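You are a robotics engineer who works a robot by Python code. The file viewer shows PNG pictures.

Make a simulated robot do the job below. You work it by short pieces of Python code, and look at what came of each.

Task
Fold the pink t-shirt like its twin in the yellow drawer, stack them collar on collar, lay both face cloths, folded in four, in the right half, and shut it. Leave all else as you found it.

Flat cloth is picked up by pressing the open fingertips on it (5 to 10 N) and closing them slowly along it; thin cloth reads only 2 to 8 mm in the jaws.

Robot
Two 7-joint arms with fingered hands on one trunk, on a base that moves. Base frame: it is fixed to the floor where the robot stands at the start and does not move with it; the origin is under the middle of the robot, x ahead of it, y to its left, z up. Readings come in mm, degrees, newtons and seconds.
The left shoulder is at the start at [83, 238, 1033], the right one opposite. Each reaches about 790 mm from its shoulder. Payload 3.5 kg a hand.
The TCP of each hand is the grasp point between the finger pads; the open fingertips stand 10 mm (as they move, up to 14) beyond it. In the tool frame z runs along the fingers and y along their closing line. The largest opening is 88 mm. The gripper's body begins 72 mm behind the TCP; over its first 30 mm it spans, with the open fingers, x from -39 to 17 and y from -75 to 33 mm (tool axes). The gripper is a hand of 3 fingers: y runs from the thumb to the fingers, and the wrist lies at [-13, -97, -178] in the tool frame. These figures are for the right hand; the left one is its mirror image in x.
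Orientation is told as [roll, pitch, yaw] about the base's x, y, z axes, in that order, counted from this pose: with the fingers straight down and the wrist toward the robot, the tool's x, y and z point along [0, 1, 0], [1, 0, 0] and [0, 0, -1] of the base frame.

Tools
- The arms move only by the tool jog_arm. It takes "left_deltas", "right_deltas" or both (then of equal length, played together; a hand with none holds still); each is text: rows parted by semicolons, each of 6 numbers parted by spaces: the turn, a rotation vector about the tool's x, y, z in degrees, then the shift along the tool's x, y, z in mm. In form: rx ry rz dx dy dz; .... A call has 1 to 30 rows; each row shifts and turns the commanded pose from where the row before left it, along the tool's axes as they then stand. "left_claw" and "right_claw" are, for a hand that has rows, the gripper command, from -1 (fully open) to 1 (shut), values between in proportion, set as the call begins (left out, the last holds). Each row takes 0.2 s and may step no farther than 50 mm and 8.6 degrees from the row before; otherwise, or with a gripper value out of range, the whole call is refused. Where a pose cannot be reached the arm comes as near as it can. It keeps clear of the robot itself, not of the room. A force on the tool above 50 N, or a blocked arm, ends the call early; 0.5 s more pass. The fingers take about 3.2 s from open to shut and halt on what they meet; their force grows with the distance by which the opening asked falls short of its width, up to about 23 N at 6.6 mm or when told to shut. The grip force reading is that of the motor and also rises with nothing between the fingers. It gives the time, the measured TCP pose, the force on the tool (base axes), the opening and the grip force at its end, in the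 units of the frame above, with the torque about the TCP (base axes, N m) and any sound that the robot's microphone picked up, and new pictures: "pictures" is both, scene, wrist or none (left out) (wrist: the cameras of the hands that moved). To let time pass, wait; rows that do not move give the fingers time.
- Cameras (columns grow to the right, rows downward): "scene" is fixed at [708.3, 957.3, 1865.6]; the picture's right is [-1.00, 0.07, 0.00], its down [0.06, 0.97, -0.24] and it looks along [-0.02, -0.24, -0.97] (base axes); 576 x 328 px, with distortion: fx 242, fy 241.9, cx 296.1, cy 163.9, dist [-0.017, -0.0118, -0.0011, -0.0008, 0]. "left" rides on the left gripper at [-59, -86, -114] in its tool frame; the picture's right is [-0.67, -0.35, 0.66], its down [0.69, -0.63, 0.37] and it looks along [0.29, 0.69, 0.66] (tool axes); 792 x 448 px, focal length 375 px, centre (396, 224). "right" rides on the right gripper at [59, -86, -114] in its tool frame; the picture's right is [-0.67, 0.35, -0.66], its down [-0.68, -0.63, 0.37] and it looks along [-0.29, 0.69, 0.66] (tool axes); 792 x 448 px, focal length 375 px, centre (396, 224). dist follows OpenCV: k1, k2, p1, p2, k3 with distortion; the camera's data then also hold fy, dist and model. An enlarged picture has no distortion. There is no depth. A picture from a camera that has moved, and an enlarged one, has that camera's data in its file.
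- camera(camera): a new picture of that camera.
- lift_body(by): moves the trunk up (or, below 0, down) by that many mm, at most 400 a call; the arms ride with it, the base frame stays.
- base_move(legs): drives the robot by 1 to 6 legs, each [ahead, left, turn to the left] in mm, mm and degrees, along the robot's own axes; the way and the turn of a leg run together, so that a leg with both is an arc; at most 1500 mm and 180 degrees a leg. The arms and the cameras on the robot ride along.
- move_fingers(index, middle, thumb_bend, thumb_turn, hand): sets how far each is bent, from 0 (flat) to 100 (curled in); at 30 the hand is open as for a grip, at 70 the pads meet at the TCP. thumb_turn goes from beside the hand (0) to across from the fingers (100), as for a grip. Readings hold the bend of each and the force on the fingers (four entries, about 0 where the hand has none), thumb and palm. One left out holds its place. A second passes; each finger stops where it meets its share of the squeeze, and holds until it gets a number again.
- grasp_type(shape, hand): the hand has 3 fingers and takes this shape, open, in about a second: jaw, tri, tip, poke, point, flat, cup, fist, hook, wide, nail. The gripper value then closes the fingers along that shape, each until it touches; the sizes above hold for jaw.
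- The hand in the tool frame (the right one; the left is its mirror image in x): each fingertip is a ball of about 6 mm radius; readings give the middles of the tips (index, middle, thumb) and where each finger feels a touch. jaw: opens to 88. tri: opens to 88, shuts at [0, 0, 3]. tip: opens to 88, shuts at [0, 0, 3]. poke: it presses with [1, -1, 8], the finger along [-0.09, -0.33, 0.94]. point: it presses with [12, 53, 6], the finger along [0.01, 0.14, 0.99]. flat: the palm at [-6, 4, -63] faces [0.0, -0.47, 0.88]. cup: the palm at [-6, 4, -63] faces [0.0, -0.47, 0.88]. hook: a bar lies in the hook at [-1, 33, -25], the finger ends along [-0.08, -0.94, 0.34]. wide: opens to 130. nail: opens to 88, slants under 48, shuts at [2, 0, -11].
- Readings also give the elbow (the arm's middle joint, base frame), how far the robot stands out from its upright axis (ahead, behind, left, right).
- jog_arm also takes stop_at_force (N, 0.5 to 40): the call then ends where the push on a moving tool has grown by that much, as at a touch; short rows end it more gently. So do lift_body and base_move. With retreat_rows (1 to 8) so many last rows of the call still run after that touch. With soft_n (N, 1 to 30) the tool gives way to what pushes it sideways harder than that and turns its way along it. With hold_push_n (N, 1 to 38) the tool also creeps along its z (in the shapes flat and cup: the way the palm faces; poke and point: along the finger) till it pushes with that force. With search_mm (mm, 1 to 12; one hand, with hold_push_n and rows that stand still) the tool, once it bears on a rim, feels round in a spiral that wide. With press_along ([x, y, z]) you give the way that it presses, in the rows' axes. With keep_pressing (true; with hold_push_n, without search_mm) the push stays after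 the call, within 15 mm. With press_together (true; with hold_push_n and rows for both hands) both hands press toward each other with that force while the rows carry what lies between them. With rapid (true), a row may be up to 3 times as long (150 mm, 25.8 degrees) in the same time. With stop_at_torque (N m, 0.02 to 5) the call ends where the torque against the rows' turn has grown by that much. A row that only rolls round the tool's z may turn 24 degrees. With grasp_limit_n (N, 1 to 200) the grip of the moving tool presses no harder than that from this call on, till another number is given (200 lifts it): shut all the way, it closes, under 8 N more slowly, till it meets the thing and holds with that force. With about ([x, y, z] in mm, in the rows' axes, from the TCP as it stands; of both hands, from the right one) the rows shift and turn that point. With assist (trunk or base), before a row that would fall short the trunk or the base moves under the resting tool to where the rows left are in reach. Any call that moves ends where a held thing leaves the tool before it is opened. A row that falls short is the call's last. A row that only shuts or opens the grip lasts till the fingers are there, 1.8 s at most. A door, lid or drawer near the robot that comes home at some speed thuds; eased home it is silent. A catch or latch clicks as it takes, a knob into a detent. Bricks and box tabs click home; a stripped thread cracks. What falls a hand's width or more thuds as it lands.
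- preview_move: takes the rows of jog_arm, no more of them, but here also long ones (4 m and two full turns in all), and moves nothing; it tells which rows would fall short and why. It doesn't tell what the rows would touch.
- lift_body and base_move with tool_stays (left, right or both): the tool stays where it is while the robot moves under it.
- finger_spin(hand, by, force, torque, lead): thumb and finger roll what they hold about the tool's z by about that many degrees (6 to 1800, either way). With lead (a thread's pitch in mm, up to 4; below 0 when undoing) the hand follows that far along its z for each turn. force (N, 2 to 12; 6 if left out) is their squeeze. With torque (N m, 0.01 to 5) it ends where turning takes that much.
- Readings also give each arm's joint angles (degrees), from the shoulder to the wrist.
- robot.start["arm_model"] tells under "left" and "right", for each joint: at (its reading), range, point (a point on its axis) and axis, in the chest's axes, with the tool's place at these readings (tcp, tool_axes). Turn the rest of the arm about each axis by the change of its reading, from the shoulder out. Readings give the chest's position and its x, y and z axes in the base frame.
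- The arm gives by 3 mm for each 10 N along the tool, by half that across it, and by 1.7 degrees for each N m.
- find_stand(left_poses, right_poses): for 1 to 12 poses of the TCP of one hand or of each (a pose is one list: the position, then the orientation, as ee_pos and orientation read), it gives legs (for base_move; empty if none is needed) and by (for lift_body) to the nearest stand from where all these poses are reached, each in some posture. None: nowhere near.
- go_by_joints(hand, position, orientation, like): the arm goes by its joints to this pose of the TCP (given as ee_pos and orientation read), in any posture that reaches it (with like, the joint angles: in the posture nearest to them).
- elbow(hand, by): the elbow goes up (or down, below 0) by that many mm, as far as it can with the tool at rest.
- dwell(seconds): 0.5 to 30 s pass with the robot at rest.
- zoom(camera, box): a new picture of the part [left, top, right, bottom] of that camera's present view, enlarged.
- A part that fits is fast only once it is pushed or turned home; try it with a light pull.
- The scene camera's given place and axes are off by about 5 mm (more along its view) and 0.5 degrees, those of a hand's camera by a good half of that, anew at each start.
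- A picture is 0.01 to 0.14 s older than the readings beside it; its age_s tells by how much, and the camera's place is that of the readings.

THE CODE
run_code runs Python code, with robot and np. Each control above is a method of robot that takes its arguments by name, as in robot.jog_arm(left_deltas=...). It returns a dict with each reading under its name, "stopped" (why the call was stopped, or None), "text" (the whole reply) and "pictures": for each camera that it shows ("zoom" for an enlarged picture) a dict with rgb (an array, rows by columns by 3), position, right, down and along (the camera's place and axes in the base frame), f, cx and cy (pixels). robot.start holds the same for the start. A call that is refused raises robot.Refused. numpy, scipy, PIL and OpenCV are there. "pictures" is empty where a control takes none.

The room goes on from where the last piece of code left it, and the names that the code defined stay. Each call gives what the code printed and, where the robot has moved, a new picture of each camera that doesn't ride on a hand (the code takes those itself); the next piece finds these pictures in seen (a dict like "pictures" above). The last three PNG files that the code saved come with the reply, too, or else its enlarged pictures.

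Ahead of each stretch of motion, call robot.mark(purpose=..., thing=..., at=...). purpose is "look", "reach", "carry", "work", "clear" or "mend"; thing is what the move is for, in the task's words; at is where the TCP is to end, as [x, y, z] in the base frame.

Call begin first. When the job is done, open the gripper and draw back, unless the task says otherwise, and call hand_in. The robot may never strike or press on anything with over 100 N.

Request:
begin()

```text
The code runs in /workdir/runs/start0.
clock: 0.0
left_ee_pos: [387.0, 342.0, 762.3]
left_orientation: [0.0, 0.1, -0.1]
left_contact_force: [0.0, 0.0, 0.0]
left_torque: [0.0, 0.0, 0.0]
left_grip_width: 87.6
left_grip_force: 0.0
left_shape: jaw
left_bend: [30.0, 30.0, 30.0, 97.0]
left_finger forces: [0.0, 0.1, 0.1, 0.0, 0.0, 0.0]
left_fingertips: [[-4.5, 49.3, 1.9], [9.3, 50.3, 2.7], [0.3, -50.0, 0.6]]
left_joint angles: [-52.3, 105.2, 37.8, 141.0, 43.5, -51.1, 96.7]
left_elbow: [124.0, 530.0, 1100.0]
right_ee_pos: [547.7, 1.5, 869.7]
right_orientation: [-0.1, 0.1, 0.1]
right_contact_force: [0.0, 0.0, 0.0]
right_torque: [0.0, 0.0, 0.0]
right_grip_width: 87.6
right_grip_force: 0.1
right_shape: jaw
right_bend: [30.0, 30.0, 30.0, 97.0]
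right_finger forces: [0.0, 0.0, 0.0, 0.1, 0.0, 0.0]
right_fingertips: [[5.2, 49.5, 2.7], [-8.7, 49.6, 3.5], [-0.8, -49.8, 1.1]]
right_joint angles: [138.1, 37.6, -114.7, 107.4, -124.1, 66.3, -92.2]
right_elbow: [378.0, -245.0, 1204.0]
trunk travel left (down, up): [-119.0, 335.0]
robot x, y, heading: [2.1, -1.2, 0.0]
stands out: [610.0, 240.0, 610.0, 310.0]
chest position: [61.6, 1.5, 1031.8]
chest axes: [[0.9557, -0.0004, -0.2943], [0.0, 1.0, -0.0015], [0.2943, 0.0014, 0.9557]]
at 0 s; pictures: scene
```

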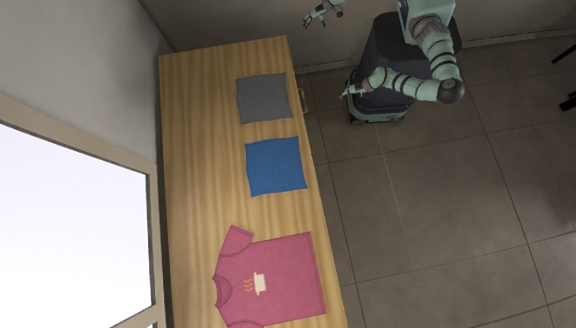

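```python
import json
from PIL import Image
s=robot.start
for k,v in s.items():
    if k not in('pictures','text'): print(k, v)
print(s['pictures'].keys())
for k,v in s['pictures']['scene'].items():
    if k!='rgb': print(k,v)
def save(p,name,scale=1):
    im=Image.fromarray(p['rgb'].astype(np.uint8))
    if scale!=1: im=im.resize((int(im.width*scale),int(im.height*scale)),Image.LANCZOS)
    im.save(name)
L=robot.camera(camera='left'); R=robot.camera(camera='right')
save(s['pictures']['scene'],'s.png',2.5)
save(L['pictures']['left'],'l.png'); save(R['pictures']['right'],'r.png')
print(L['text'])
```

```text
stopped None
clock 0.0
left_ee_pos [387.0, 342.0, 762.3]
left_orientation [0.0, 0.1, -0.1]
left_contact_force [0.0, 0.0, 0.0]
left_torque [0.0, 0.0, 0.0]
left_grip_width 87.6
left_grip_force 0.0
left_shape jaw
left_bend [30.0, 30.0, 30.0, 97.0]
left_finger forces [0.0, 0.1, 0.1, 0.0, 0.0, 0.0]
left_fingertips [[-4.5, 49.3, 1.9], [9.3, 50.3, 2.7], [0.3, -50.0, 0.6]]
left_joint angles [-52.3, 105.2, 37.8, 141.0, 43.5, -51.1, 96.7]
left_elbow [124.0, 530.0, 1100.0]
right_ee_pos [547.7, 1.5, 869.7]
right_orientation [-0.1, 0.1, 0.1]
right_contact_force [0.0, 0.0, 0.0]
right_torque [0.0, 0.0, 0.0]
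right_grip_width 87.6
right_grip_force 0.1
right_shape jaw
right_bend [30.0, 30.0, 30.0, 97.0]
right_finger forces [0.0, 0.0, 0.0, 0.1, 0.0, 0.0]
right_fingertips [[5.2, 49.5, 2.7], [-8.7, 49.6, 3.5], [-0.8, -49.8, 1.1]]
right_joint angles [138.1, 37.6, -114.7, 107.4, -124.1, 66.3, -92.2]
right_elbow [378.0, -245.0, 1204.0]
trunk travel left (down, up) [-119.0, 335.0]
robot x, y, heading [2.1, -1.2, 0.0]
stands out [610.0, 240.0, 610.0, 310.0]
chest position [61.6, 1.5, 1031.8]
chest axes [[0.9557, -0.0004, -0.2943], [0.0, 1.0, -0.0015], [0.2943, 0.0014, 0.9557]]
arm_model {'left': {'at': [-52.28, 105.16, 37.84, 140.99, 43.49, -51.06, 96.7], 'range': [[-66.0, 170.0], [-23.0, 147.0], [-147.0, 147.0], [2.0, 144.0], [-164.0, 164.0], [-164.0, 164.0], [-172.0, 172.0]], 'point': [[35.9, 171.5, 0.6], [20.1, 236.6, 8.0], [17.4, 323.4, 32.9], [39.2, 528.7, 84.5], [118.3, 485.5, 51.6], [241.3, 352.0, -18.0], [285.9, 352.1, -50.2]], 'axis': [[0.0015, -0.9549, -0.2968], [0.6144, 0.2351, -0.7531], [0.0294, -0.9607, -0.2759], [-0.2458, 0.2605, -0.9337], [-0.6327, 0.6866, 0.3582], [-0.9085, 0.1025, -0.4051], [-0.8114, -0.0019, 0.5845]], 'slides': [False, False, False, False, False, False, False], 'tcp': [386.5, 339.8, -159.2], 'tool_axes': [[0.0001, 1.0, 0.0034], [0.9551, -0.0011, 0.2962], [0.2962, 0.0032, -0.9551]]}, 'right': {'at': [138.12, 37.64, -114.65, 107.43, -124.11, 66.31, -92.18], 'range': [[-66.0, 170.0], [-23.0, 147.0], [-147.0, 147.0], [2.0, 144.0], [-164.0, 164.0], [-164.0, 164.0], [-172.0, 172.0]], 'point': [[36.0, -174.5, 0.1], [49.2, -231.7, 33.3], [105.5, -243.3, 103.0], [251.9, -247.2, 257.4], [302.2, -170.3, 229.8], [362.9, -14.1, 131.3], [407.6, -14.0, 99.2]], 'axis': [[-0.0007, -0.9558, 0.2942], [0.7469, -0.1961, -0.6353], [0.6227, -0.1285, 0.7718], [-0.5817, 0.5837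, 0.5665], [0.3127, 0.8034, -0.5067], [-0.0994, 0.0341, -0.9945], [0.8117, 0.002, -0.5841]], 'slides': [False, False, False, False, False, False, False], 'tcp': [508.2, -1.0, -9.8], 'tool_axes': [[-0.0016, 1.0, 0.0013], [0.955, 0.0011, 0.2968], [0.2968, 0.0017, -0.955]]}}
dict_keys(['scene', 'right', 'left'])
position [ 708.3  957.3 1865.6]
right [-0.9978  0.0663  0.    ]
down [ 0.0643  0.9678 -0.2434]
along [-0.0161 -0.2429 -0.9699]
f 242.0
cx 296.1
cy 163.9
fy 241.9
dist [-0.017  -0.0118 -0.0011 -0.0008  0.    ]
model radial
age_s 0.039
taken
at 0 s; pictures: s.png, l.png, r.png
```

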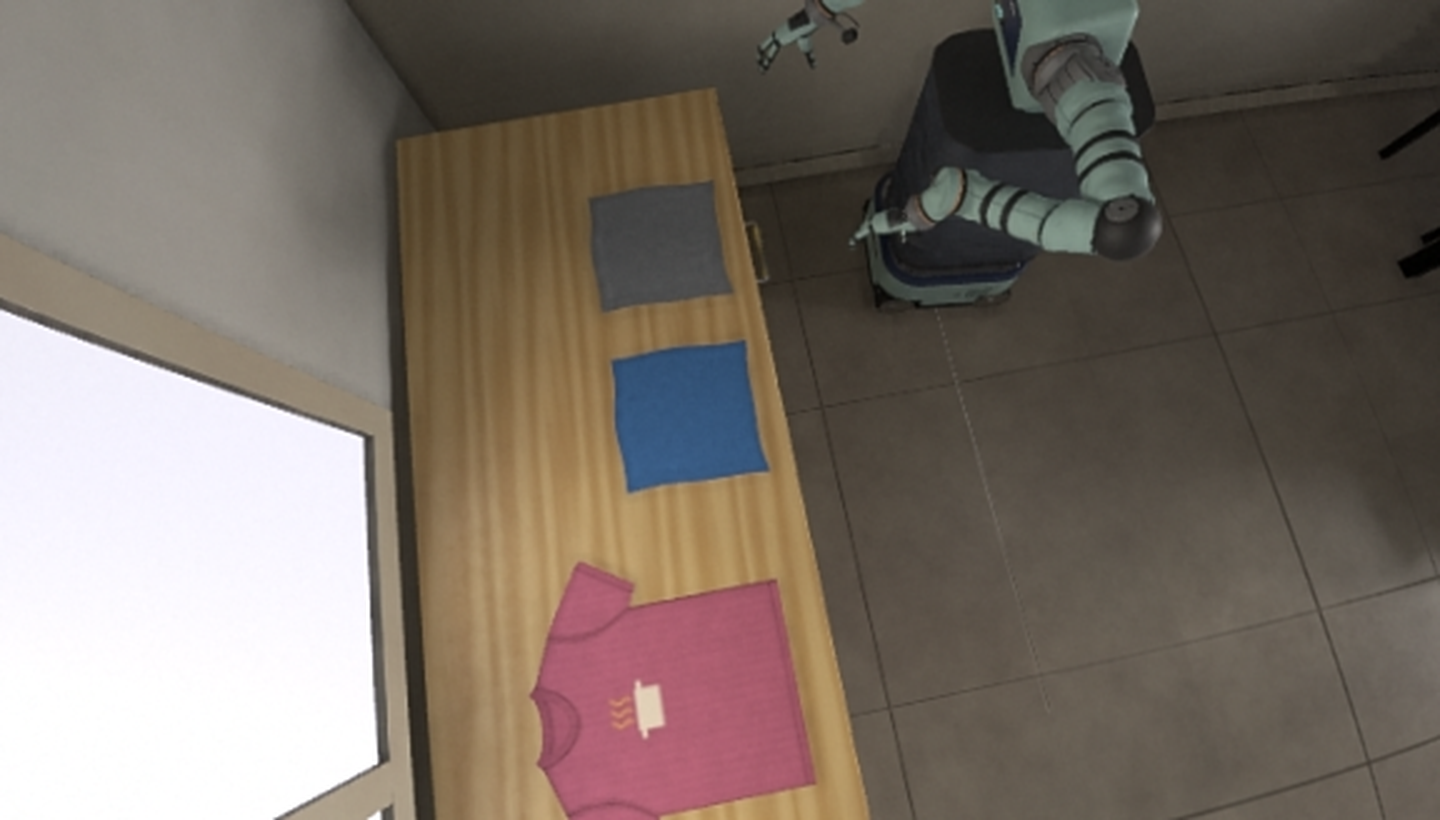

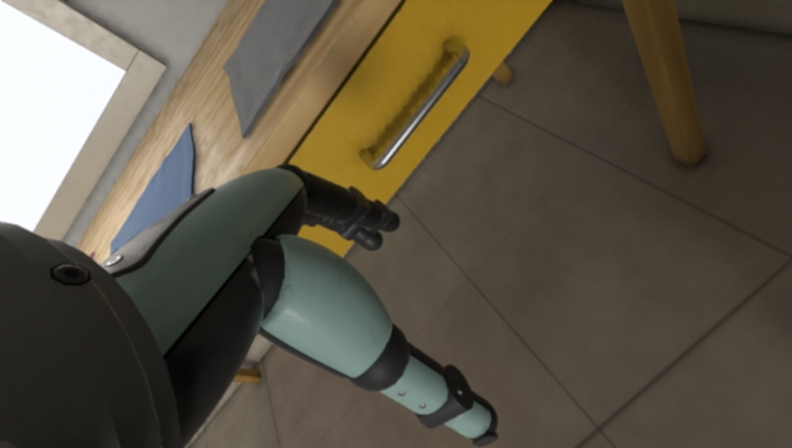

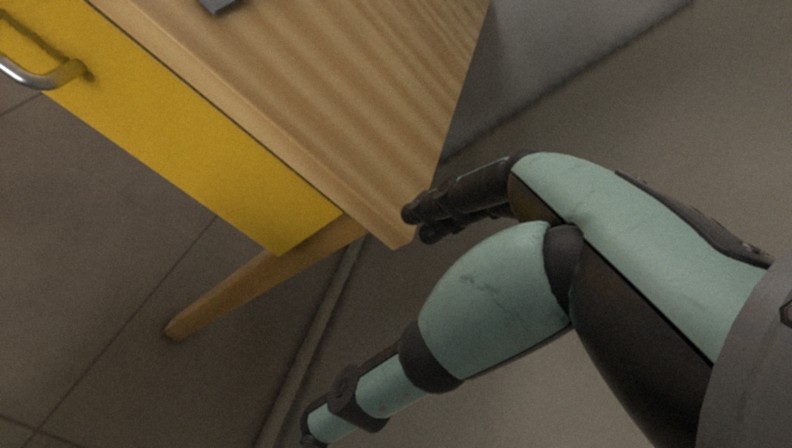

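```python
import cv2
def ray(p,u,v):
    f=p['f']; fy=p.get('fy',f)
    if 'dist' in p and p['dist'] is not None and np.any(np.array(p['dist'])!=0):
        K=np.array([[f,0,p['cx']],[0,fy,p['cy']],[0,0,1.]])
        x,y=cv2.undistortPoints(np.array([[[u,v]]],float),K,np.array(p['dist'],float)).ravel()
    else: x=(u-p['cx'])/f; y=(v-p['cy'])/fy
    d=np.array(p['right'])*x+np.array(p['down'])*y+np.array(p['along'])
    return np.array(p['position'],float),d/np.linalg.norm(d)
def onz(p,u,v,z):
    o,d=ray(p,u,v); return o+d*(z-o[2])/d[2]
def onx(p,u,v,x):
    o,d=ray(p,u,v); return o+d*(x-o[0])/d[0]
def proj(p,P):
    P=np.atleast_2d(np.array(P,float))-np.array(p['position'])
    z=P@np.array(p['along']); x=P@np.array(p['right'])/z; y=P@np.array(p['down'])/z
    if 'dist' in p and p['dist'] is not None:
        k1,k2,p1,p2,k3=p['dist']; r2=x*x+y*y; g=1+k1*r2+k2*r2**2+k3*r2**3
        x,y=x*g+2*p1*x*y+p2*(r2+2*x*x), y*g+p1*(r2+2*y*y)+2*p2*x*y
    return np.c_[x*p['f']+p['cx'],y*p.get('fy',p['f'])+p['cy']]
def tri(*obs):
    A=np.zeros((3,3));b=np.zeros(3);rs=[]
    for p,u,v in obs:
        o,d=ray(p,u,v);M=np.eye(3)-np.outer(d,d);A+=M;b+=M@o;rs.append((o,M))
    X=np.linalg.solve(A,b)
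    return X,[round(float(np.linalg.norm(M@(X-o))),1) for o,M in rs]
np.set_printoptions(precision=1,suppress=True)
S0=s['pictures']['scene']; L0=L['pictures']['left']; R0=R['pictures']['right']
for k,v in L0.items():
    if k!='rgb': print(k,v)
z1=robot.zoom(camera='scene',box=[200,50,350,210])['pictures']['zoom']
z2=robot.zoom(camera='scene',box=[190,205,350,328])['pictures']['zoom']
z3=robot.zoom(camera='scene',box=[140,0,340,130])['pictures']['zoom']
for z in (z1,z2,z3): print(z['rgb'].shape,{k:v for k,v in z.items() if k!='rgb'})
save(z1,'z1.png');save(z2,'z2.png');save(z3,'z3.png')
```

```text
position [301.9 283.2 875. ]
right [-0.4 -0.7 -0.7]
down [-0.6  0.7 -0.4]
along [ 0.7  0.3 -0.7]
f 375.3
cx 396.0
cy 224.0
age_s 0.033
(326, 576, 3) {'position': array([ 708.3,  957.3, 1865.6]), 'right': array([-1. ,  0.1,  0. ]), 'down': array([ 0.1,  1. , -0.2]), 'along': array([-0. , -0.2, -1. ]), 'f': 490.8, 'cx': 330.9, 'cy': 232.4, 'age_s': 0.039}
(326, 576, 3) {'position': array([ 708.3,  957.3, 1865.6]), 'right': array([-1. ,  0.1,  0. ]), 'down': array([ 0.1,  1. , -0.2]), 'along': array([-0. , -0.2, -1. ]), 'f': 626.2, 'cx': 356.6, 'cy': -106.7, 'age_s': 0.039}
(326, 576, 3) {'position': array([ 708.3,  957.3, 1865.6]), 'right': array([-1. ,  0.1,  0. ]), 'down': array([ 0.1,  1. , -0.2]), 'along': array([-0. , -0.2, -1. ]), 'f': 591.4, 'cx': 428.6, 'cy': 409.3, 'age_s': 0.039}
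at 0 s; pictures: z1.png, z2.png, z3.png
```

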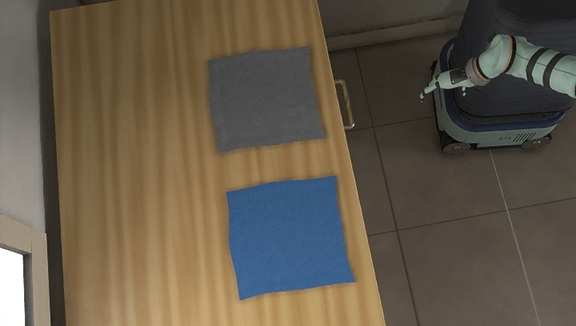

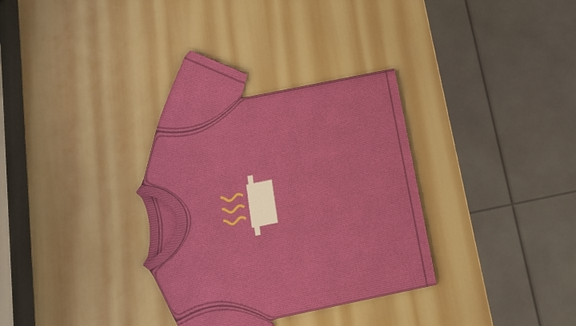

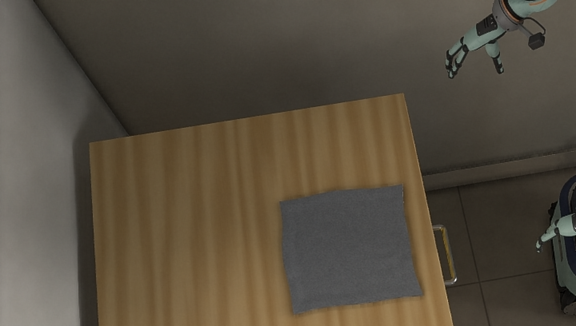

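```python
print('corner',tri((R0,411,238),(z3,404,93)))
print('grey FR',tri((R0,213,14),(z1,310,46)))
print('grey FL',tri((L0,245,137),(z1,326,139)))
print('grey BL',tri((L0,224,67),(z1,219,153)))
print('blue BR',tri((L0,191,124),(z1,226,191)))
a=robot.zoom(camera='left',box=[330,10,530,200])['pictures']['zoom']
b=robot.zoom(camera='scene',box=[280,75,330,125])['pictures']['zoom']
c=robot.zoom(camera='right',box=[0,0,450,280])['pictures']['zoom']
save(a,'z1.png');save(b,'z2.png',2);save(c,'z3.png')
```

```text
corner (array([697.4, -52.6, 760. ]), [3.8, 3.8])
grey FR (array([712.5, 183.3, 761.5]), [2.5, 2.5])
grey FL (array([686.9, 439.6, 751.4]), [1.7, 1.7])
grey BL (array([949.1, 460.4, 753.8]), [1.5, 1.5])
blue BR (array([932.5, 561.4, 752.4]), [1.3, 1.3])
at 0 s; pictures: z1.png, z2.png, z3.png
```

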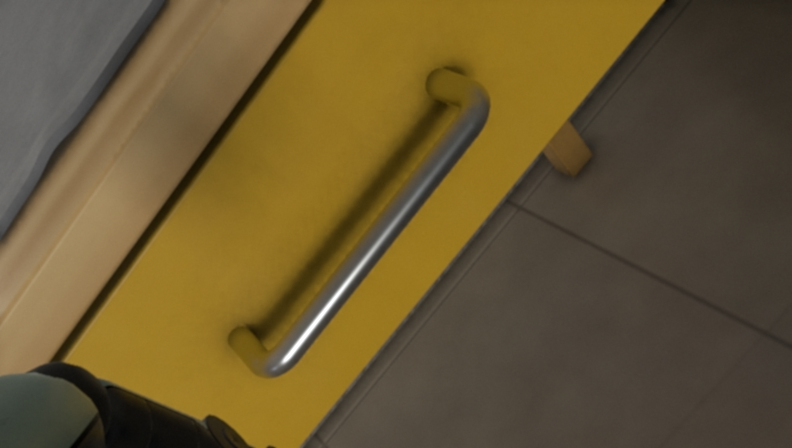

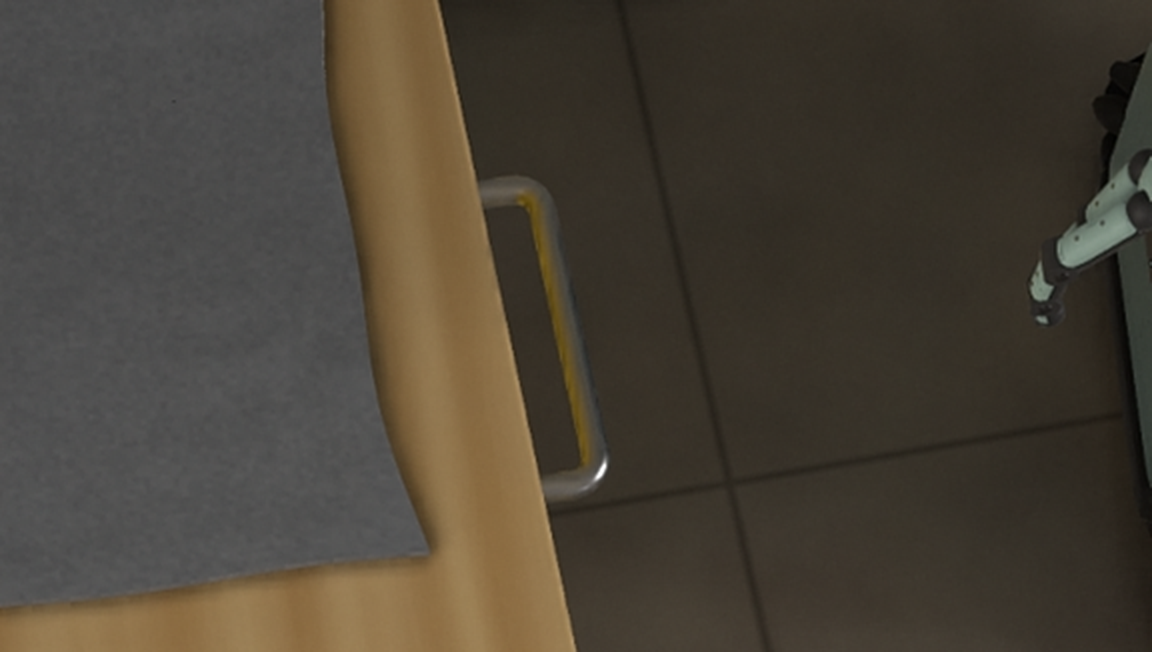

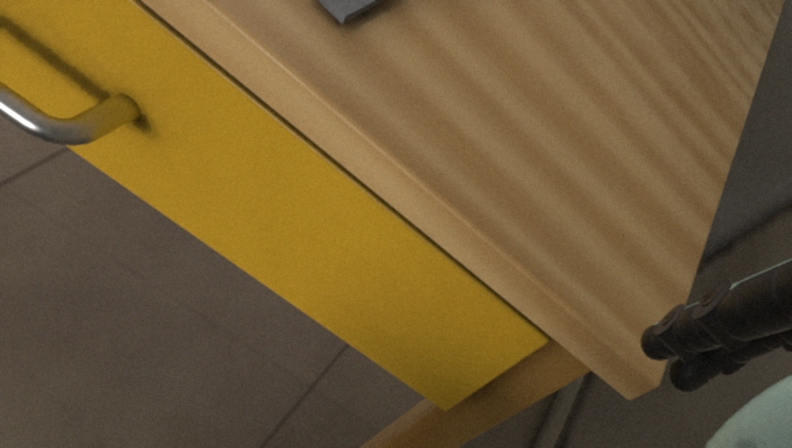

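```python
print('handle R corner',tri((a,478,100),(b,535/2,192/2),(c,55,130)))
print('handle R corner LR',tri((a,478,100),(c,55,130)))
print('handle L corner',tri((a,272,364),(b,594/2,478/2)))
print('handle R foot',tri((a,443,83),(c,128,108)))
ZT=753
for n,(p,u,v) in dict(FR=(z3,404,93),BR=(z3,89,142),F2=(z1,385,325),F3=(z2,426,0),F4=(z2,493,325),B2=(z2,35,325),B3=(z2,20,0)).items(): print(n,onz(p,u,v,ZT))
print('grey',[onz(z1,u,v,ZT) for u,v in [(310,46),(326,139),(219,153),(208,60)]])
print('blue',[onz(z1,u,v,ZT) for u,v in [(336,176),(356,281),(240,300),(226,191)]])
print('shirt',[onz(z2,u,v,ZT) for u,v in [(395,68),(437,284),(273,319),(243,97),(249,74),(192,50),(157,130),(145,183),(136,190),(143,264),(150,270),(176,319)]])
# drawer front
for u,v in [(549,340),(444,411),(135,0),(68,146)]:
    print([onx(c,u,v,x) for x in (695,705,715)])
print(onz(c,660,387,ZT),onz(c,180,0,ZT))
```

```text
handle R corner (array([628.2, 231.6, 659.9]), [3.7, 0.6, 3.9])
handle R corner LR (array([629. , 231.6, 659.5]), [3.8, 3.8])
handle L corner (array([612.7, 363.9, 655.8]), [0.9, 0.9])
handle R foot (array([666.8, 232.3, 653.9]), [4.1, 4.1])
FR [696.4 -54.  753. ]
BR [1391.2   27.8  753. ]
F2 [583.5 899.3 753. ]
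F3 [581.  879.6 753. ]
F4 [ 523.4 1386.4  753. ]
B2 [1237.  1338.9  753. ]
B3 [1292.7  832.3  753. ]
grey [array([710.8, 179.7, 753. ]), array([686.2, 442. , 753. ]), array([948.6, 461.6, 753. ]), array([974. , 203.2, 753. ])]
blue [array([668.3, 539.8, 753. ]), array([640.3, 796.5, 753. ]), array([905.2, 822.2, 753. ]), array([933. , 560.4, 753. ])]
shirt [array([644.7, 990.7, 753. ]), array([ 605.1, 1323.7,  753. ]), array([ 865.9, 1355.3,  753. ]), array([ 905.4, 1020.8,  753. ]), array([894.3, 984. , 753. ]), array([991.4, 937.7, 753. ]), array([1050.1, 1063.9,  753. ]), array([1068.9, 1144.8,  753. ]), array([1083.4, 1154.4,  753. ]), array([1070.2, 1264.3,  753. ]), array([1058.9, 1273.7,  753. ]), array([1017.4, 1345.3,  753. ])]
[array([695. ,   1.2, 726.4]), array([705. ,  -1.3, 715.2]), array([715. ,  -3.9, 704. ])]
[array([695. ,   1.7, 591.3]), array([705. ,  -0.8, 574.3]), array([715. ,  -3.3, 557.3])]
[array([695. , 261.9, 691.8]), array([705. , 270.6, 679.1]), array([715. , 279.3, 666.5])]
[array([695. , 291.4, 532.6]), array([705. , 301.4, 513.1]), array([715. , 311.4, 493.5])]
[706.2 -63.5 753. ] [662.7 215.7 753. ]
at 0 s; pictures: none, as the robot has not moved
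```

```python
from scipy.spatial.transform import Rotation as Rot, Slerp
RZ0=np.array([[0,1,0],[1,0,0],[0,0,-1.]])
def R_of(o): return Rot.from_euler('xyz',o,degrees=True).as_matrix()@RZ0
def o_of(R): return Rot.from_matrix(R@RZ0.T).as_euler('xyz',degrees=True)
TH=6.85; O=np.array([697,-54,0.])
RT=Rot.from_euler('z',TH,degrees=True).as_matrix()
def B(t): return O+RT@np.array(t,float)       # table -> base
def T(b): return RT.T@(np.array(b,float)-O)
def RTo(o): return RT@R_of(o)                # orientation given in table frame
st=dict(robot.start)
def upd(r):
    for k,v in r.items():
        if k not in('pictures','text'): st[k]=v
    return r
def pose(h): return np.array(st[h+'_ee_pos'],float),R_of(st[h+'_orientation'])
def rows_of(start,poses):
    p,R=start;out=[]
    for q,Q in poses:
        rv=Rot.from_matrix(R.T@Q).as_rotvec(degrees=True); d=R.T@(q-p)
        out.append(np.r_[rv,d]); p,R=q,Q
    return out
def txt(rows): return '; '.join(' '.join('%.3f'%x for x in r) for r in rows)
def seg(a,b,n):
    rv=Rot.from_matrix(a[1].T@b[1]).as_rotvec()
    return [(a[0]+(b[0]-a[0])*i/n,a[1]@Rot.from_rotvec(rv*i/n).as_matrix()) for i in range(1,n+1)]
def nseg(a,b,step=40,deg=7.5):
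    return int(max(1,np.ceil(np.linalg.norm(b[0]-a[0])/step),np.ceil(np.degrees(Rot.from_matrix(a[1].T@b[1]).magnitude())/deg)))
def path(a,wps,step=40,deg=7.5):
    out=[]
    for b in wps:
        out+=seg(a,b,nseg(a,b,step,deg)); a=b
    return out
print(T([620,298,657]),T([629,231.6,659.5]),T([612.7,363.9,655.8]),T([666.8,232.3,653.9]),T([0,0,0]))
for pitch in(-45,-60):
    g=(B([-35,358,657]),RTo([0,pitch,0]))
    wp=[(B([-110,358,690]),g[1]),g]+[(B([-35-d,358,657]),g[1]) for d in(100,200,250,300,350,400)]
    r=robot.preview_move(left_deltas=txt(rows_of(pose('left'),wp)))
    print(r['text']); print({k:v for k,v in r.items() if k not in('text',)})
a=robot.zoom(camera='scene',box=[320,0,480,135])['pictures']['zoom'];save(a,'z1.png',2); zb=a
```

```text
[-34.5 358.7 657. ] [-33.5 291.7 659.5] [-33.9 425.  655.8] [  4.2 287.9 653.9] [-685.6  136.7    0. ]
every row is in reach
left fingertips at the last pose, as now bent (base frame): [[258.0, 248.0, 692.0], [257.0, 262.0, 692.0], [187.0, 245.0, 623.0]]
{'stopped': None, 'every row is in reach': '', 'left fingertips at the last pose, as now bent (base frame)': [[258.0, 248.0, 692.0], [257.0, 262.0, 692.0], [187.0, 245.0, 623.0]], 'pictures': {}}
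left hand would fall short: row 7, 8 (row 7: the arm would meet the robot's body; short by 45.0 mm and 0.0 degrees; the last pose is in reach with the trunk moved by -100.0 mm; with assist the robot looks for a place from which the rows are in reach)
left fingertips at the last pose, as now bent (base frame): [[248.0, 247.0, 700.0], [248.0, 261.0, 701.0], [198.0, 246.0, 615.0]]
{'stopped': None, 'left hand would fall short': "row 7, 8 (row 7: the arm would meet the robot's body; short by 45.0 mm and 0.0 degrees; the last pose is in reach with the trunk moved by -100.0 mm; with assist the robot looks for a place from which the rows are in reach)", 'left fingertips at the last pose, as now bent (base frame)': [[248.0, 247.0, 700.0], [248.0, 261.0, 701.0], [198.0, 246.0, 615.0]], 'pictures': {}}
at 0 s; pictures: scene, z1.png
```

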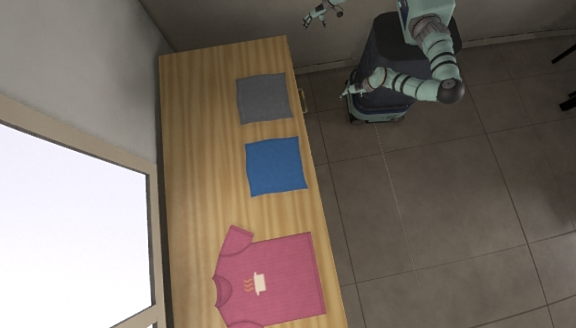

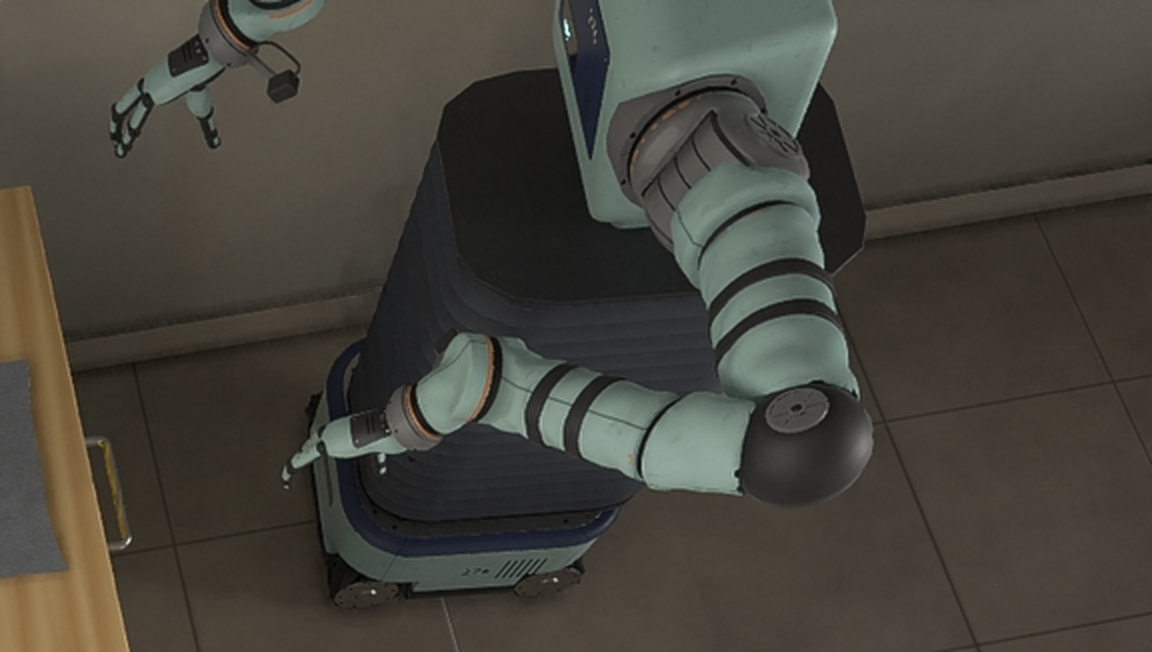

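```python
for z in(600,650,700,750,800):
    print(z,[onz(zb,u/2,v/2,z)[:2] for u,v in[(445,105),(475,80),(458,255),(478,285),(530,300),(835,275),(865,240),(820,85)]])
for z in (0,60,250):
    print(z,[onz(zb,u/2,v/2,z)[:2] for u,v in[(310,400),(335,600),(365,595),(548,580),(610,520)]])
import inspect
print([m for m in dir(robot) if not m.startswith('_')])
print(robot.start['text'])
```

```text
600 [array([ 121.9, -286.1]), array([  74.6, -324.9]), array([139.8, -46.8]), array([120.6,   0.4]), array([56.5, 27.4]), array([-348. ,   16.4]), array([-399.9,  -34.1]), array([-397.3, -285.1])]
650 [array([ 145.1, -236.9]), array([  99.7, -274.2]), array([162.3,  -7.1]), array([143.8,  38.2]), array([82.3, 64.1]), array([-306.3,   53.5]), array([-356.1,    5. ]), array([-353.6, -236. ])]
700 [array([ 168.3, -187.8]), array([ 124.7, -223.6]), array([184.7,  32.6]), array([167. ,  76.1]), array([108. , 100.9]), array([-264.6,   90.7]), array([-312.4,   44.2]), array([-310. , -186.9])]
750 [array([ 191.4, -138.7]), array([ 149.7, -172.9]), array([207.2,  72.2]), array([190.2, 113.9]), array([133.8, 137.6]), array([-222.8,  127.9]), array([-268.6,   83.4]), array([-266.3, -137.8])]
800 [array([214.6, -89.6]), array([ 174.8, -122.2]), array([229.7, 111.9]), array([213.4, 151.7]), array([159.5, 174.4]), array([-181.1,  165. ]), array([-224.8,  122.6]), array([-222.6,  -88.7])]
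0 [array([ 193.7, -226.2]), array([196.1, 177. ]), array([141.4, 171.1]), array([-189.5,  164. ]), array([-321.7,   54.7])]
60 [array([ 210.2, -188.2]), array([212.5, 202.1]), array([159.7, 196.3]), array([-160.6,  189.5]), array([-288.6,   83.7])]
250 [array([262.6, -67.6]), array([264.7, 281.6]), array([217.4, 276.4]), array([-69.2, 270.3]), array([-183.7,  175.6])]
['Refused', 'start']
clock: 0.0
left_ee_pos: [387.0, 342.0, 762.3]
left_orientation: [0.0, 0.1, -0.1]
left_contact_force: [0.0, 0.0, 0.0]
left_torque: [0.0, 0.0, 0.0]
left_grip_width: 87.6
left_grip_force: 0.0
left_shape: jaw
left_bend: [30.0, 30.0, 30.0, 97.0]
left_finger forces: [0.0, 0.1, 0.1, 0.0, 0.0, 0.0]
left_fingertips: [[-4.5, 49.3, 1.9], [9.3, 50.3, 2.7], [0.3, -50.0, 0.6]]
left_joint angles: [-52.3, 105.2, 37.8, 141.0, 43.5, -51.1, 96.7]
left_elbow: [124.0, 530.0, 1100.0]
right_ee_pos: [547.7, 1.5, 869.7]
right_orientation: [-0.1, 0.1, 0.1]
right_contact_force: [0.0, 0.0, 0.0]
right_torque: [0.0, 0.0, 0.0]
right_grip_width: 87.6
right_grip_force: 0.1
right_shape: jaw
right_bend: [30.0, 30.0, 30.0, 97.0]
right_finger forces: [0.0, 0.0, 0.0, 0.1, 0.0, 0.0]
right_fingertips: [[5.2, 49.5, 2.7], [-8.7, 49.6, 3.5], [-0.8, -49.8, 1.1]]
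right_joint angles: [138.1, 37.6, -114.7, 107.4, -124.1, 66.3, -92.2]
right_elbow: [378.0, -245.0, 1204.0]
trunk travel left (down, up): [-119.0, 335.0]
robot x, y, heading: [2.1, -1.2, 0.0]
stands out: [610.0, 240.0, 610.0, 310.0]
chest position: [61.6, 1.5, 1031.8]
chest axes: [[0.9557, -0.0004, -0.2943], [0.0, 1.0, -0.0015], [0.2943, 0.0014, 0.9557]]
at 0 s; pictures: none, as the robot has not moved
```

```python
from scipy.interpolate import PchipInterpolator
def curve(a,wps,s):
    P=[a]+list(wps)
    pos=PchipInterpolator(s,np.array([p[0] for p in P]))if len(P)>2 else (lambda t:P[0][0]+(P[1][0]-P[0][0])*(t-s[0])/(s[1]-s[0]))
    sl=Slerp(s,Rot.from_matrix([p[1] for p in P]))
    return lambda t:(np.array(pos(t),float),sl(min(max(t,s[0]),s[-1])).as_matrix())
def plan(W,step=40,deg=7,starts=None,nmin=1,ease=True):
    hs=list(W); A={h:(starts[h] if starts and h in starts else pose(h)) for h in hs}
    m=len(W[hs[0]]); cost=np.zeros(m)
    for h in hs:
        P=[A[h]]+list(W[h]); assert len(P)==m+1
        for i in range(m):
            cost[i]=max(cost[i],np.linalg.norm(P[i+1][0]-P[i][0])/step,np.degrees(Rot.from_matrix(P[i][1].T@P[i+1][1]).magnitude())/deg,1e-3)
    s_=np.r_[0,np.cumsum(cost)]; C={h:curve(A[h],W[h],s_) for h in hs}
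    n=max(nmin,int(np.ceil(s_[-1]+(0.9 if ease and s_[-1]>1.5 else 0))))
    while True:
        w=np.ones(n)
        if ease and n>2: w[0]=0.6;w[-1]=0.45
        ts=np.cumsum(w)/w.sum()*s_[-1]
        rows={h:rows_of(A[h],[C[h](t) for t in ts]) for h in hs}
        if all(np.linalg.norm(r[:3])<8.5 and np.linalg.norm(r[3:])<49.5 for h in hs for r in rows[h]): return rows
        n+=1
def brief(r):
    print('t',r.get('clock'),'stopped:',r.get('stopped'))
    for h in('left','right'):
        if h+'_ee_pos' in r:
            p,R=pose(h); print(' ',h,'T',T(p),'oT',o_of(RT.T@R),'F',np.array(r.get(h+'_contact_force')),'w',r.get(h+'_grip_width'),'gf',r.get(h+'_grip_force'),'ff',r.get(h+'_finger forces'))
    known=('left_','right_','clock','stopped','text','pictures','chest','stands out','trunk travel','robot x')
    for k,v in r.items():
        if not k.startswith(known): print('  *',k,v)
def pv(W,starts=None):
    kw={h+'_deltas':txt(rows_of(pose(h),W[h])) for h in W}
    r=robot.preview_move(**kw); return r['text'].split('\n')
def go(W,step=40,deg=7,nmin=1,ease=True,quiet=False,tail=0,**kw):
    rows=plan(W,step,deg,nmin=nmin,ease=ease)
    for h in rows: rows[h]=rows[h]+[np.zeros(6)]*tail
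    n=len(next(iter(rows.values())))
    for i in range(0,n,30):
        k=dict(kw)
        if i+30<n: k.pop('pictures',None)
        r=upd(robot.jog_arm(**{h+'_deltas':txt(rows[h][i:i+30]) for h in rows},**k))
        if r['stopped']: break
    if not quiet: brief(r)
    return r
def P(t,o): return (B(t),RTo(o))
def claw(w): return float(np.clip(1-2*w/88,-1,1))
def mark(purpose,thing,at): robot.mark(purpose=purpose,thing=thing,at=[round(float(x),1) for x in at])
Rg=RTo([0,-50,0]); hd=B([-34,358,657])
pre=(hd-Rg[:,2]*55,Rg)
print(pv({'left':[pre,(hd,Rg),(hd-RT[:,0]*300,Rg),(hd-RT[:,0]*350,Rg)]}))
mark('reach','yellow drawer handle',hd)
r=go({'left':[pre]},left_claw=claw(38),pictures='wrist')
L1=r['pictures']['left']; save(L1,'l.png')
print(proj(L1,[B([-33.5,291.7,659.5]),B([-33.9,425,655.8]),hd]), st['left_fingertips'])
```

```text
["left hand would fall short: row 4 (row 4: the arm would meet the robot's body; short by 44.0 mm and 0.0 degrees; the last pose is in reach with the trunk moved by -50.0 mm; with assist the robot looks for a place from which the rows are in reach)", 'left fingertips at the last pose, as now bent (base frame): [[306.0, 254.0, 695.0], [305.0, 268.0, 695.0], [241.0, 251.0, 620.0]]']
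t 3.9 stopped: None
  left T [-76.3 357.6 693.8] oT [ -0.1 -50.1   0.2] F [ 0.4  0.8 -0.4] w 36.6 gf 0.0 ff [0.0, 0.0, 0.1, 0.1, 0.0, 0.0]
  right T [-141.7   72.7  869.6] oT [-0.1  0.1 -6.8] F [-0.7  0.8 -0.3] w 87.6 gf 0.0 ff [0.0, 0.0, 0.1, 0.0, 0.0, 0.0]
  * left joints allow a turn about the tool's z of [140.0, -50.0]
[[582.1 227.5]
 [390.3 397.8]
 [478.1 321.9]] [[-4.6, 25.2, 2.8], [9.3, 25.1, 3.2], [0.1, -26.2, 3.0]]
at 4 s; pictures: scene, l.png
```

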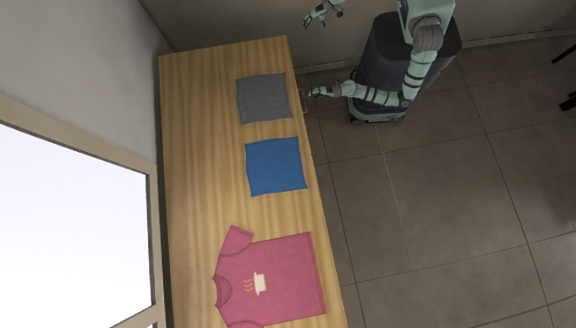

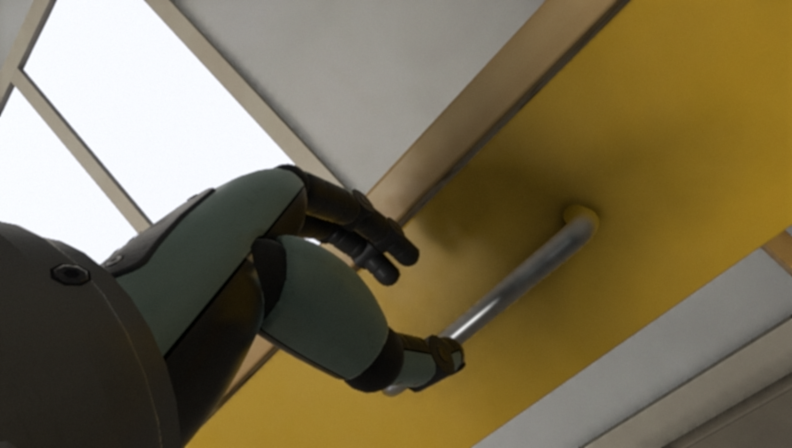

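```python
a0=dict(L0)
X,e=tri((L1,585,224),(c,55,130),(b,535/2,192/2)); print(T(X),e)
X2,e=tri((L1,394,386),(b,594/2,478/2)); print(T(X2),e)
hd=B([-34,358,658])
g=hd+Rg[:,2]*7
r=go({'left':[(g,Rg)]},step=20,stop_at_force=12)
if not r['stopped']:
    r=upd(robot.jog_arm(left_deltas='0 0 0 0 0 0',left_claw=1,pictures='wrist')); brief(r); save(r['pictures']['left'],'l.png'); print(st['left_fingertips'])
```

```text
[-33.4 291.9 661.1] [2.5, 2.6, 1.5]
[-32.  423.5 657.5] [3.5, 3.5]
t 6.8 stopped: None
  left T [-29.6 358.5 653.9] oT [ -0.1 -50.1   0. ] F [ 0.2 -0.8  0.8] w 36.6 gf 0.0 ff [0.1, 0.0, 0.0, 0.0, 0.0, 0.1]
  right T [-141.7   72.6  869.7] oT [-0.1  0.1 -6.8] F [-0.8  0.8 -0.2] w 87.6 gf 0.0 ff [0.1, 0.0, 0.1, 0.0, 0.1, 0.0]
  * left joints allow a turn about the tool's z of [280.0, -50.0]
t 8.7 stopped: None
  left T [-29.1 358.6 653.1] oT [ -0.1 -50.    0.2] F [ 2.4 -1.9  0.7] w 0.0 gf 22.6 ff [4.2, 0.1, 0.1, 0.1, 0.0, 0.0]
  right T [-141.4   72.7  869.2] oT [-0.1  0.1 -6.8] F [-0.7  0.8 -0.2] w 87.6 gf 0.1 ff [0.1, 0.0, 0.0, 0.0, 0.1, 0.0]
  * left joints allow a turn about the tool's z of [280.0, -50.0]
[[-3.9, 5.5, 2.7], [9.0, 2.0, 0.6], [1.1, 0.4, 1.6]]
at 9 s; pictures: scene, l.png
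```

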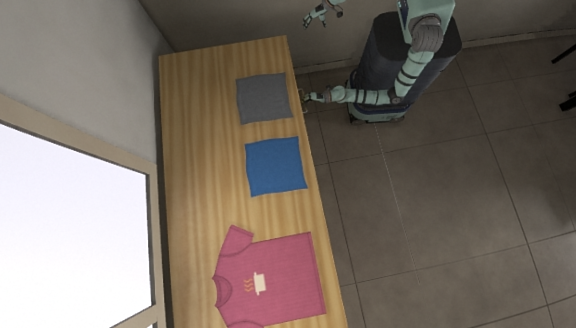

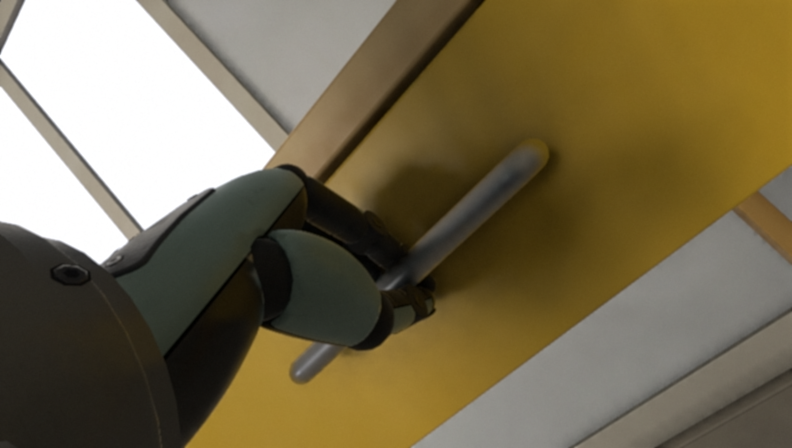

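```python
p,Rn=pose('left'); tgt=p-RT[:,0]*290
mark('work','yellow drawer',tgt)
r=go({'left':[(tgt,Rn)]},step=22,soft_n=8,pictures='wrist')
save(r['pictures']['left'],'l.png'); print(st['left_fingertips'])
zd=robot.zoom(camera='scene',box=[280,30,400,170])['pictures']['zoom'];save(zd,'z1.png',2)
save(robot.camera(camera='right')['pictures']['right'],'r.png')
```

```text
t 12.2 stopped: None
  left T [-314.1  358.8  651.7] oT [  0.3 -49.5  -0.1] F [17.2  1.4 -0.8] w 0.0 gf 22.5 ff [11.9, 2.3, 0.0, 0.0, 18.9, 0.1]
  right T [-140.8   72.6  868.9] oT [-0.1  0.2 -6.8] F [-0.5  0.3 -1.2] w 87.6 gf 0.0 ff [0.0, 0.0, 0.0, 0.0, 0.0, 0.0]
  * left joints allow a turn about the tool's z of [140.0, -30.0]
[[-5.8, 7.2, 3.3], [9.0, 2.0, 0.6], [-0.3, 2.5, 0.3]]
at 12 s; pictures: scene, l.png, z1.png, r.png
```

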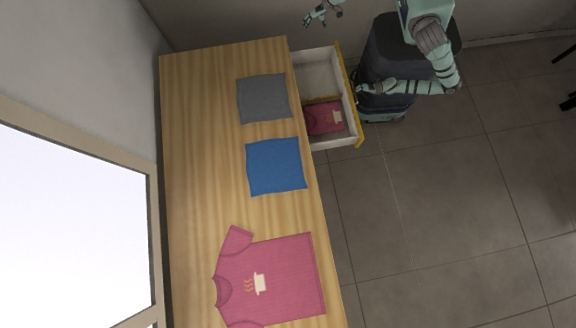

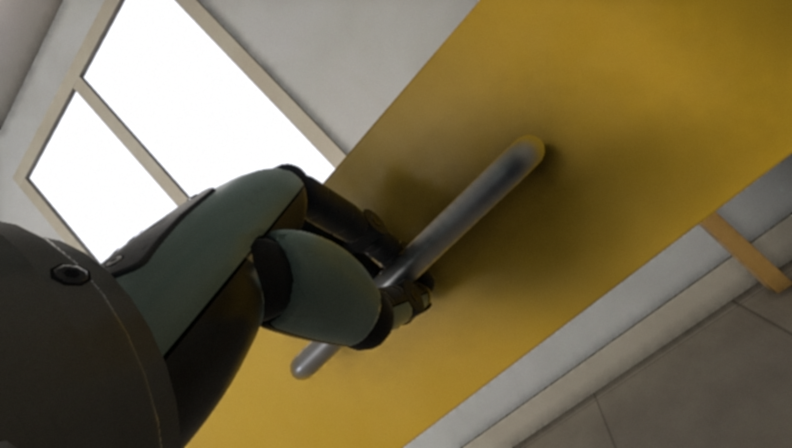

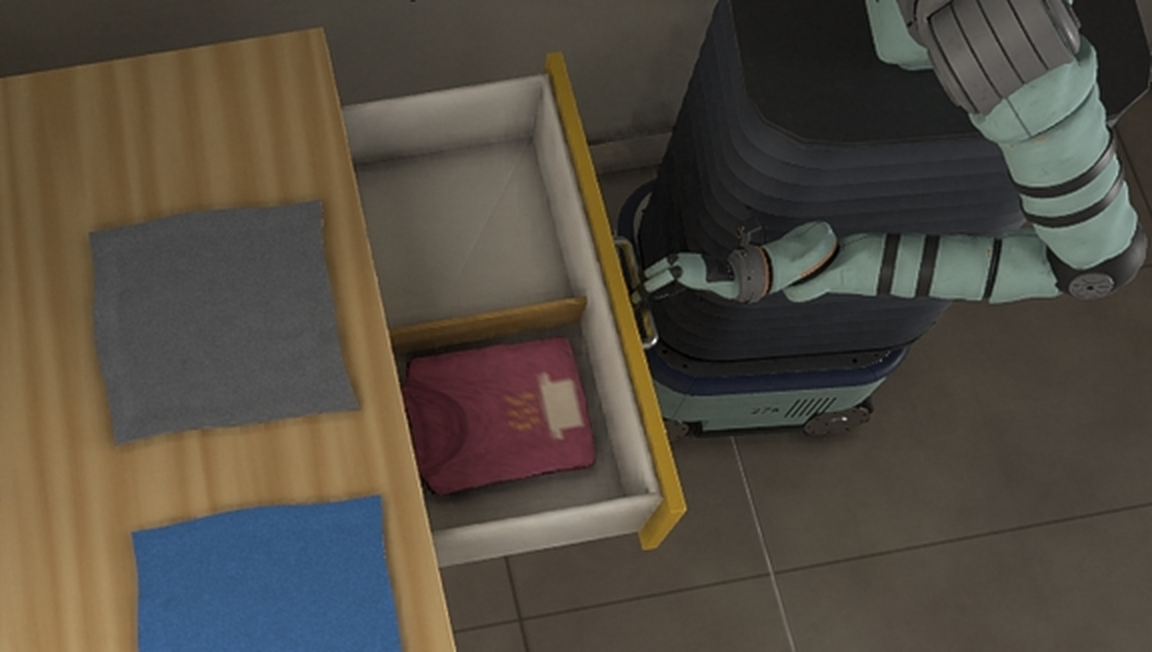

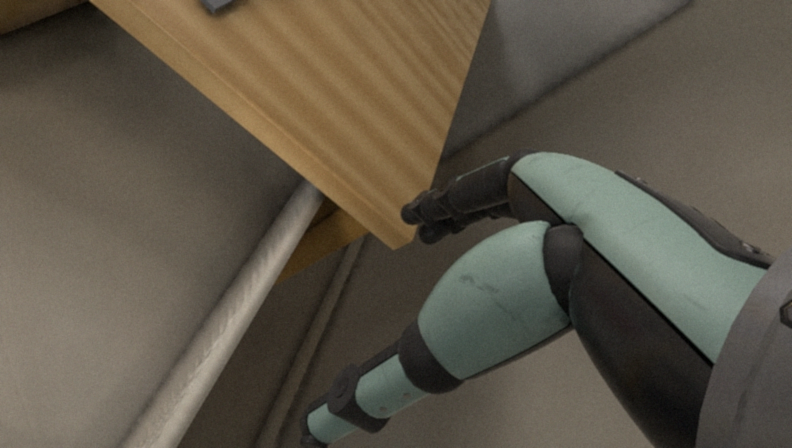

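```python
zt=robot.zoom(camera='scene',box=[298,92,358,146])['pictures']['zoom']
def enh(p,name,scale=2,gam=0.6):
    x=p['rgb'].astype(float)/255; x=(x/np.percentile(x,99.5)).clip(0,1)**gam
    Image.fromarray((x*255).astype(np.uint8)).resize((int(x.shape[1]*scale),int(x.shape[0]*scale)),Image.LANCZOS).save(name)
enh(zt,'z1.png',2.5,0.8)
for z in(600,615,630):
    print(z,[T(onz(zd,u/2,v/2,z))[:2] for u,v in[(570,338),(596,465),(440,493),(412,358),(535,137)]])
for z in (700,715,726):
    print(z,[T(onz(zd,u/2,v/2,z))[:2] for u,v in[(548,55),(562,53),(686,510),(668,513),(545,80),(655,490),(432,530),(345,112),(582,298),(392,330)]])
```

```text
600 [array([-240.2,  374.4]), array([-232.6,  545.6]), array([-39.5, 546. ]), array([-41. , 364.8]), array([-261.3,   82.6])]
615 [array([-235.8,  381.9]), array([-228.3,  551. ]), array([-37.5, 551.4]), array([-38.9, 372.4]), array([-256.6,   93.5])]
630 [array([-231.4,  389.3]), array([-224. ,  556.4]), array([-35.5, 556.8]), array([-36.9, 379.9]), array([-251.9,  104.4])]
700 [array([-271.8,   43.8]), array([-289.4,   44.2]), array([-289.1,  651.9]), array([-268.7,  651.6]), array([-260.1,   78.5]), array([-261.2,  622.7]), array([ -8.7, 622.8]), array([-10.8,  78.2]), array([-236.2,  376.7]), array([-11.5, 376.2])]
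715 [array([-266.6,   56.2]), array([-284. ,   56.5]), array([-283.7,  656.4]), array([-263.6,  656.1]), array([-255. ,   90.4]), array([-256.2,  627.6]), array([ -6.9, 627.7]), array([-9. , 90.1]), array([-231.5,  384.8]), array([ -9.7, 384.3])]
726 [array([-262.8,   65.2]), array([-280. ,   65.6]), array([-279.7,  659.7]), array([-259.8,  659.4]), array([-251.3,   99.1]), array([-252.5,  631.2]), array([ -5.6, 631.3]), array([-7.6, 98.8]), array([-228. ,  390.7]), array([ -8.3, 390.2])]
at 12 s; pictures: z1.png
```

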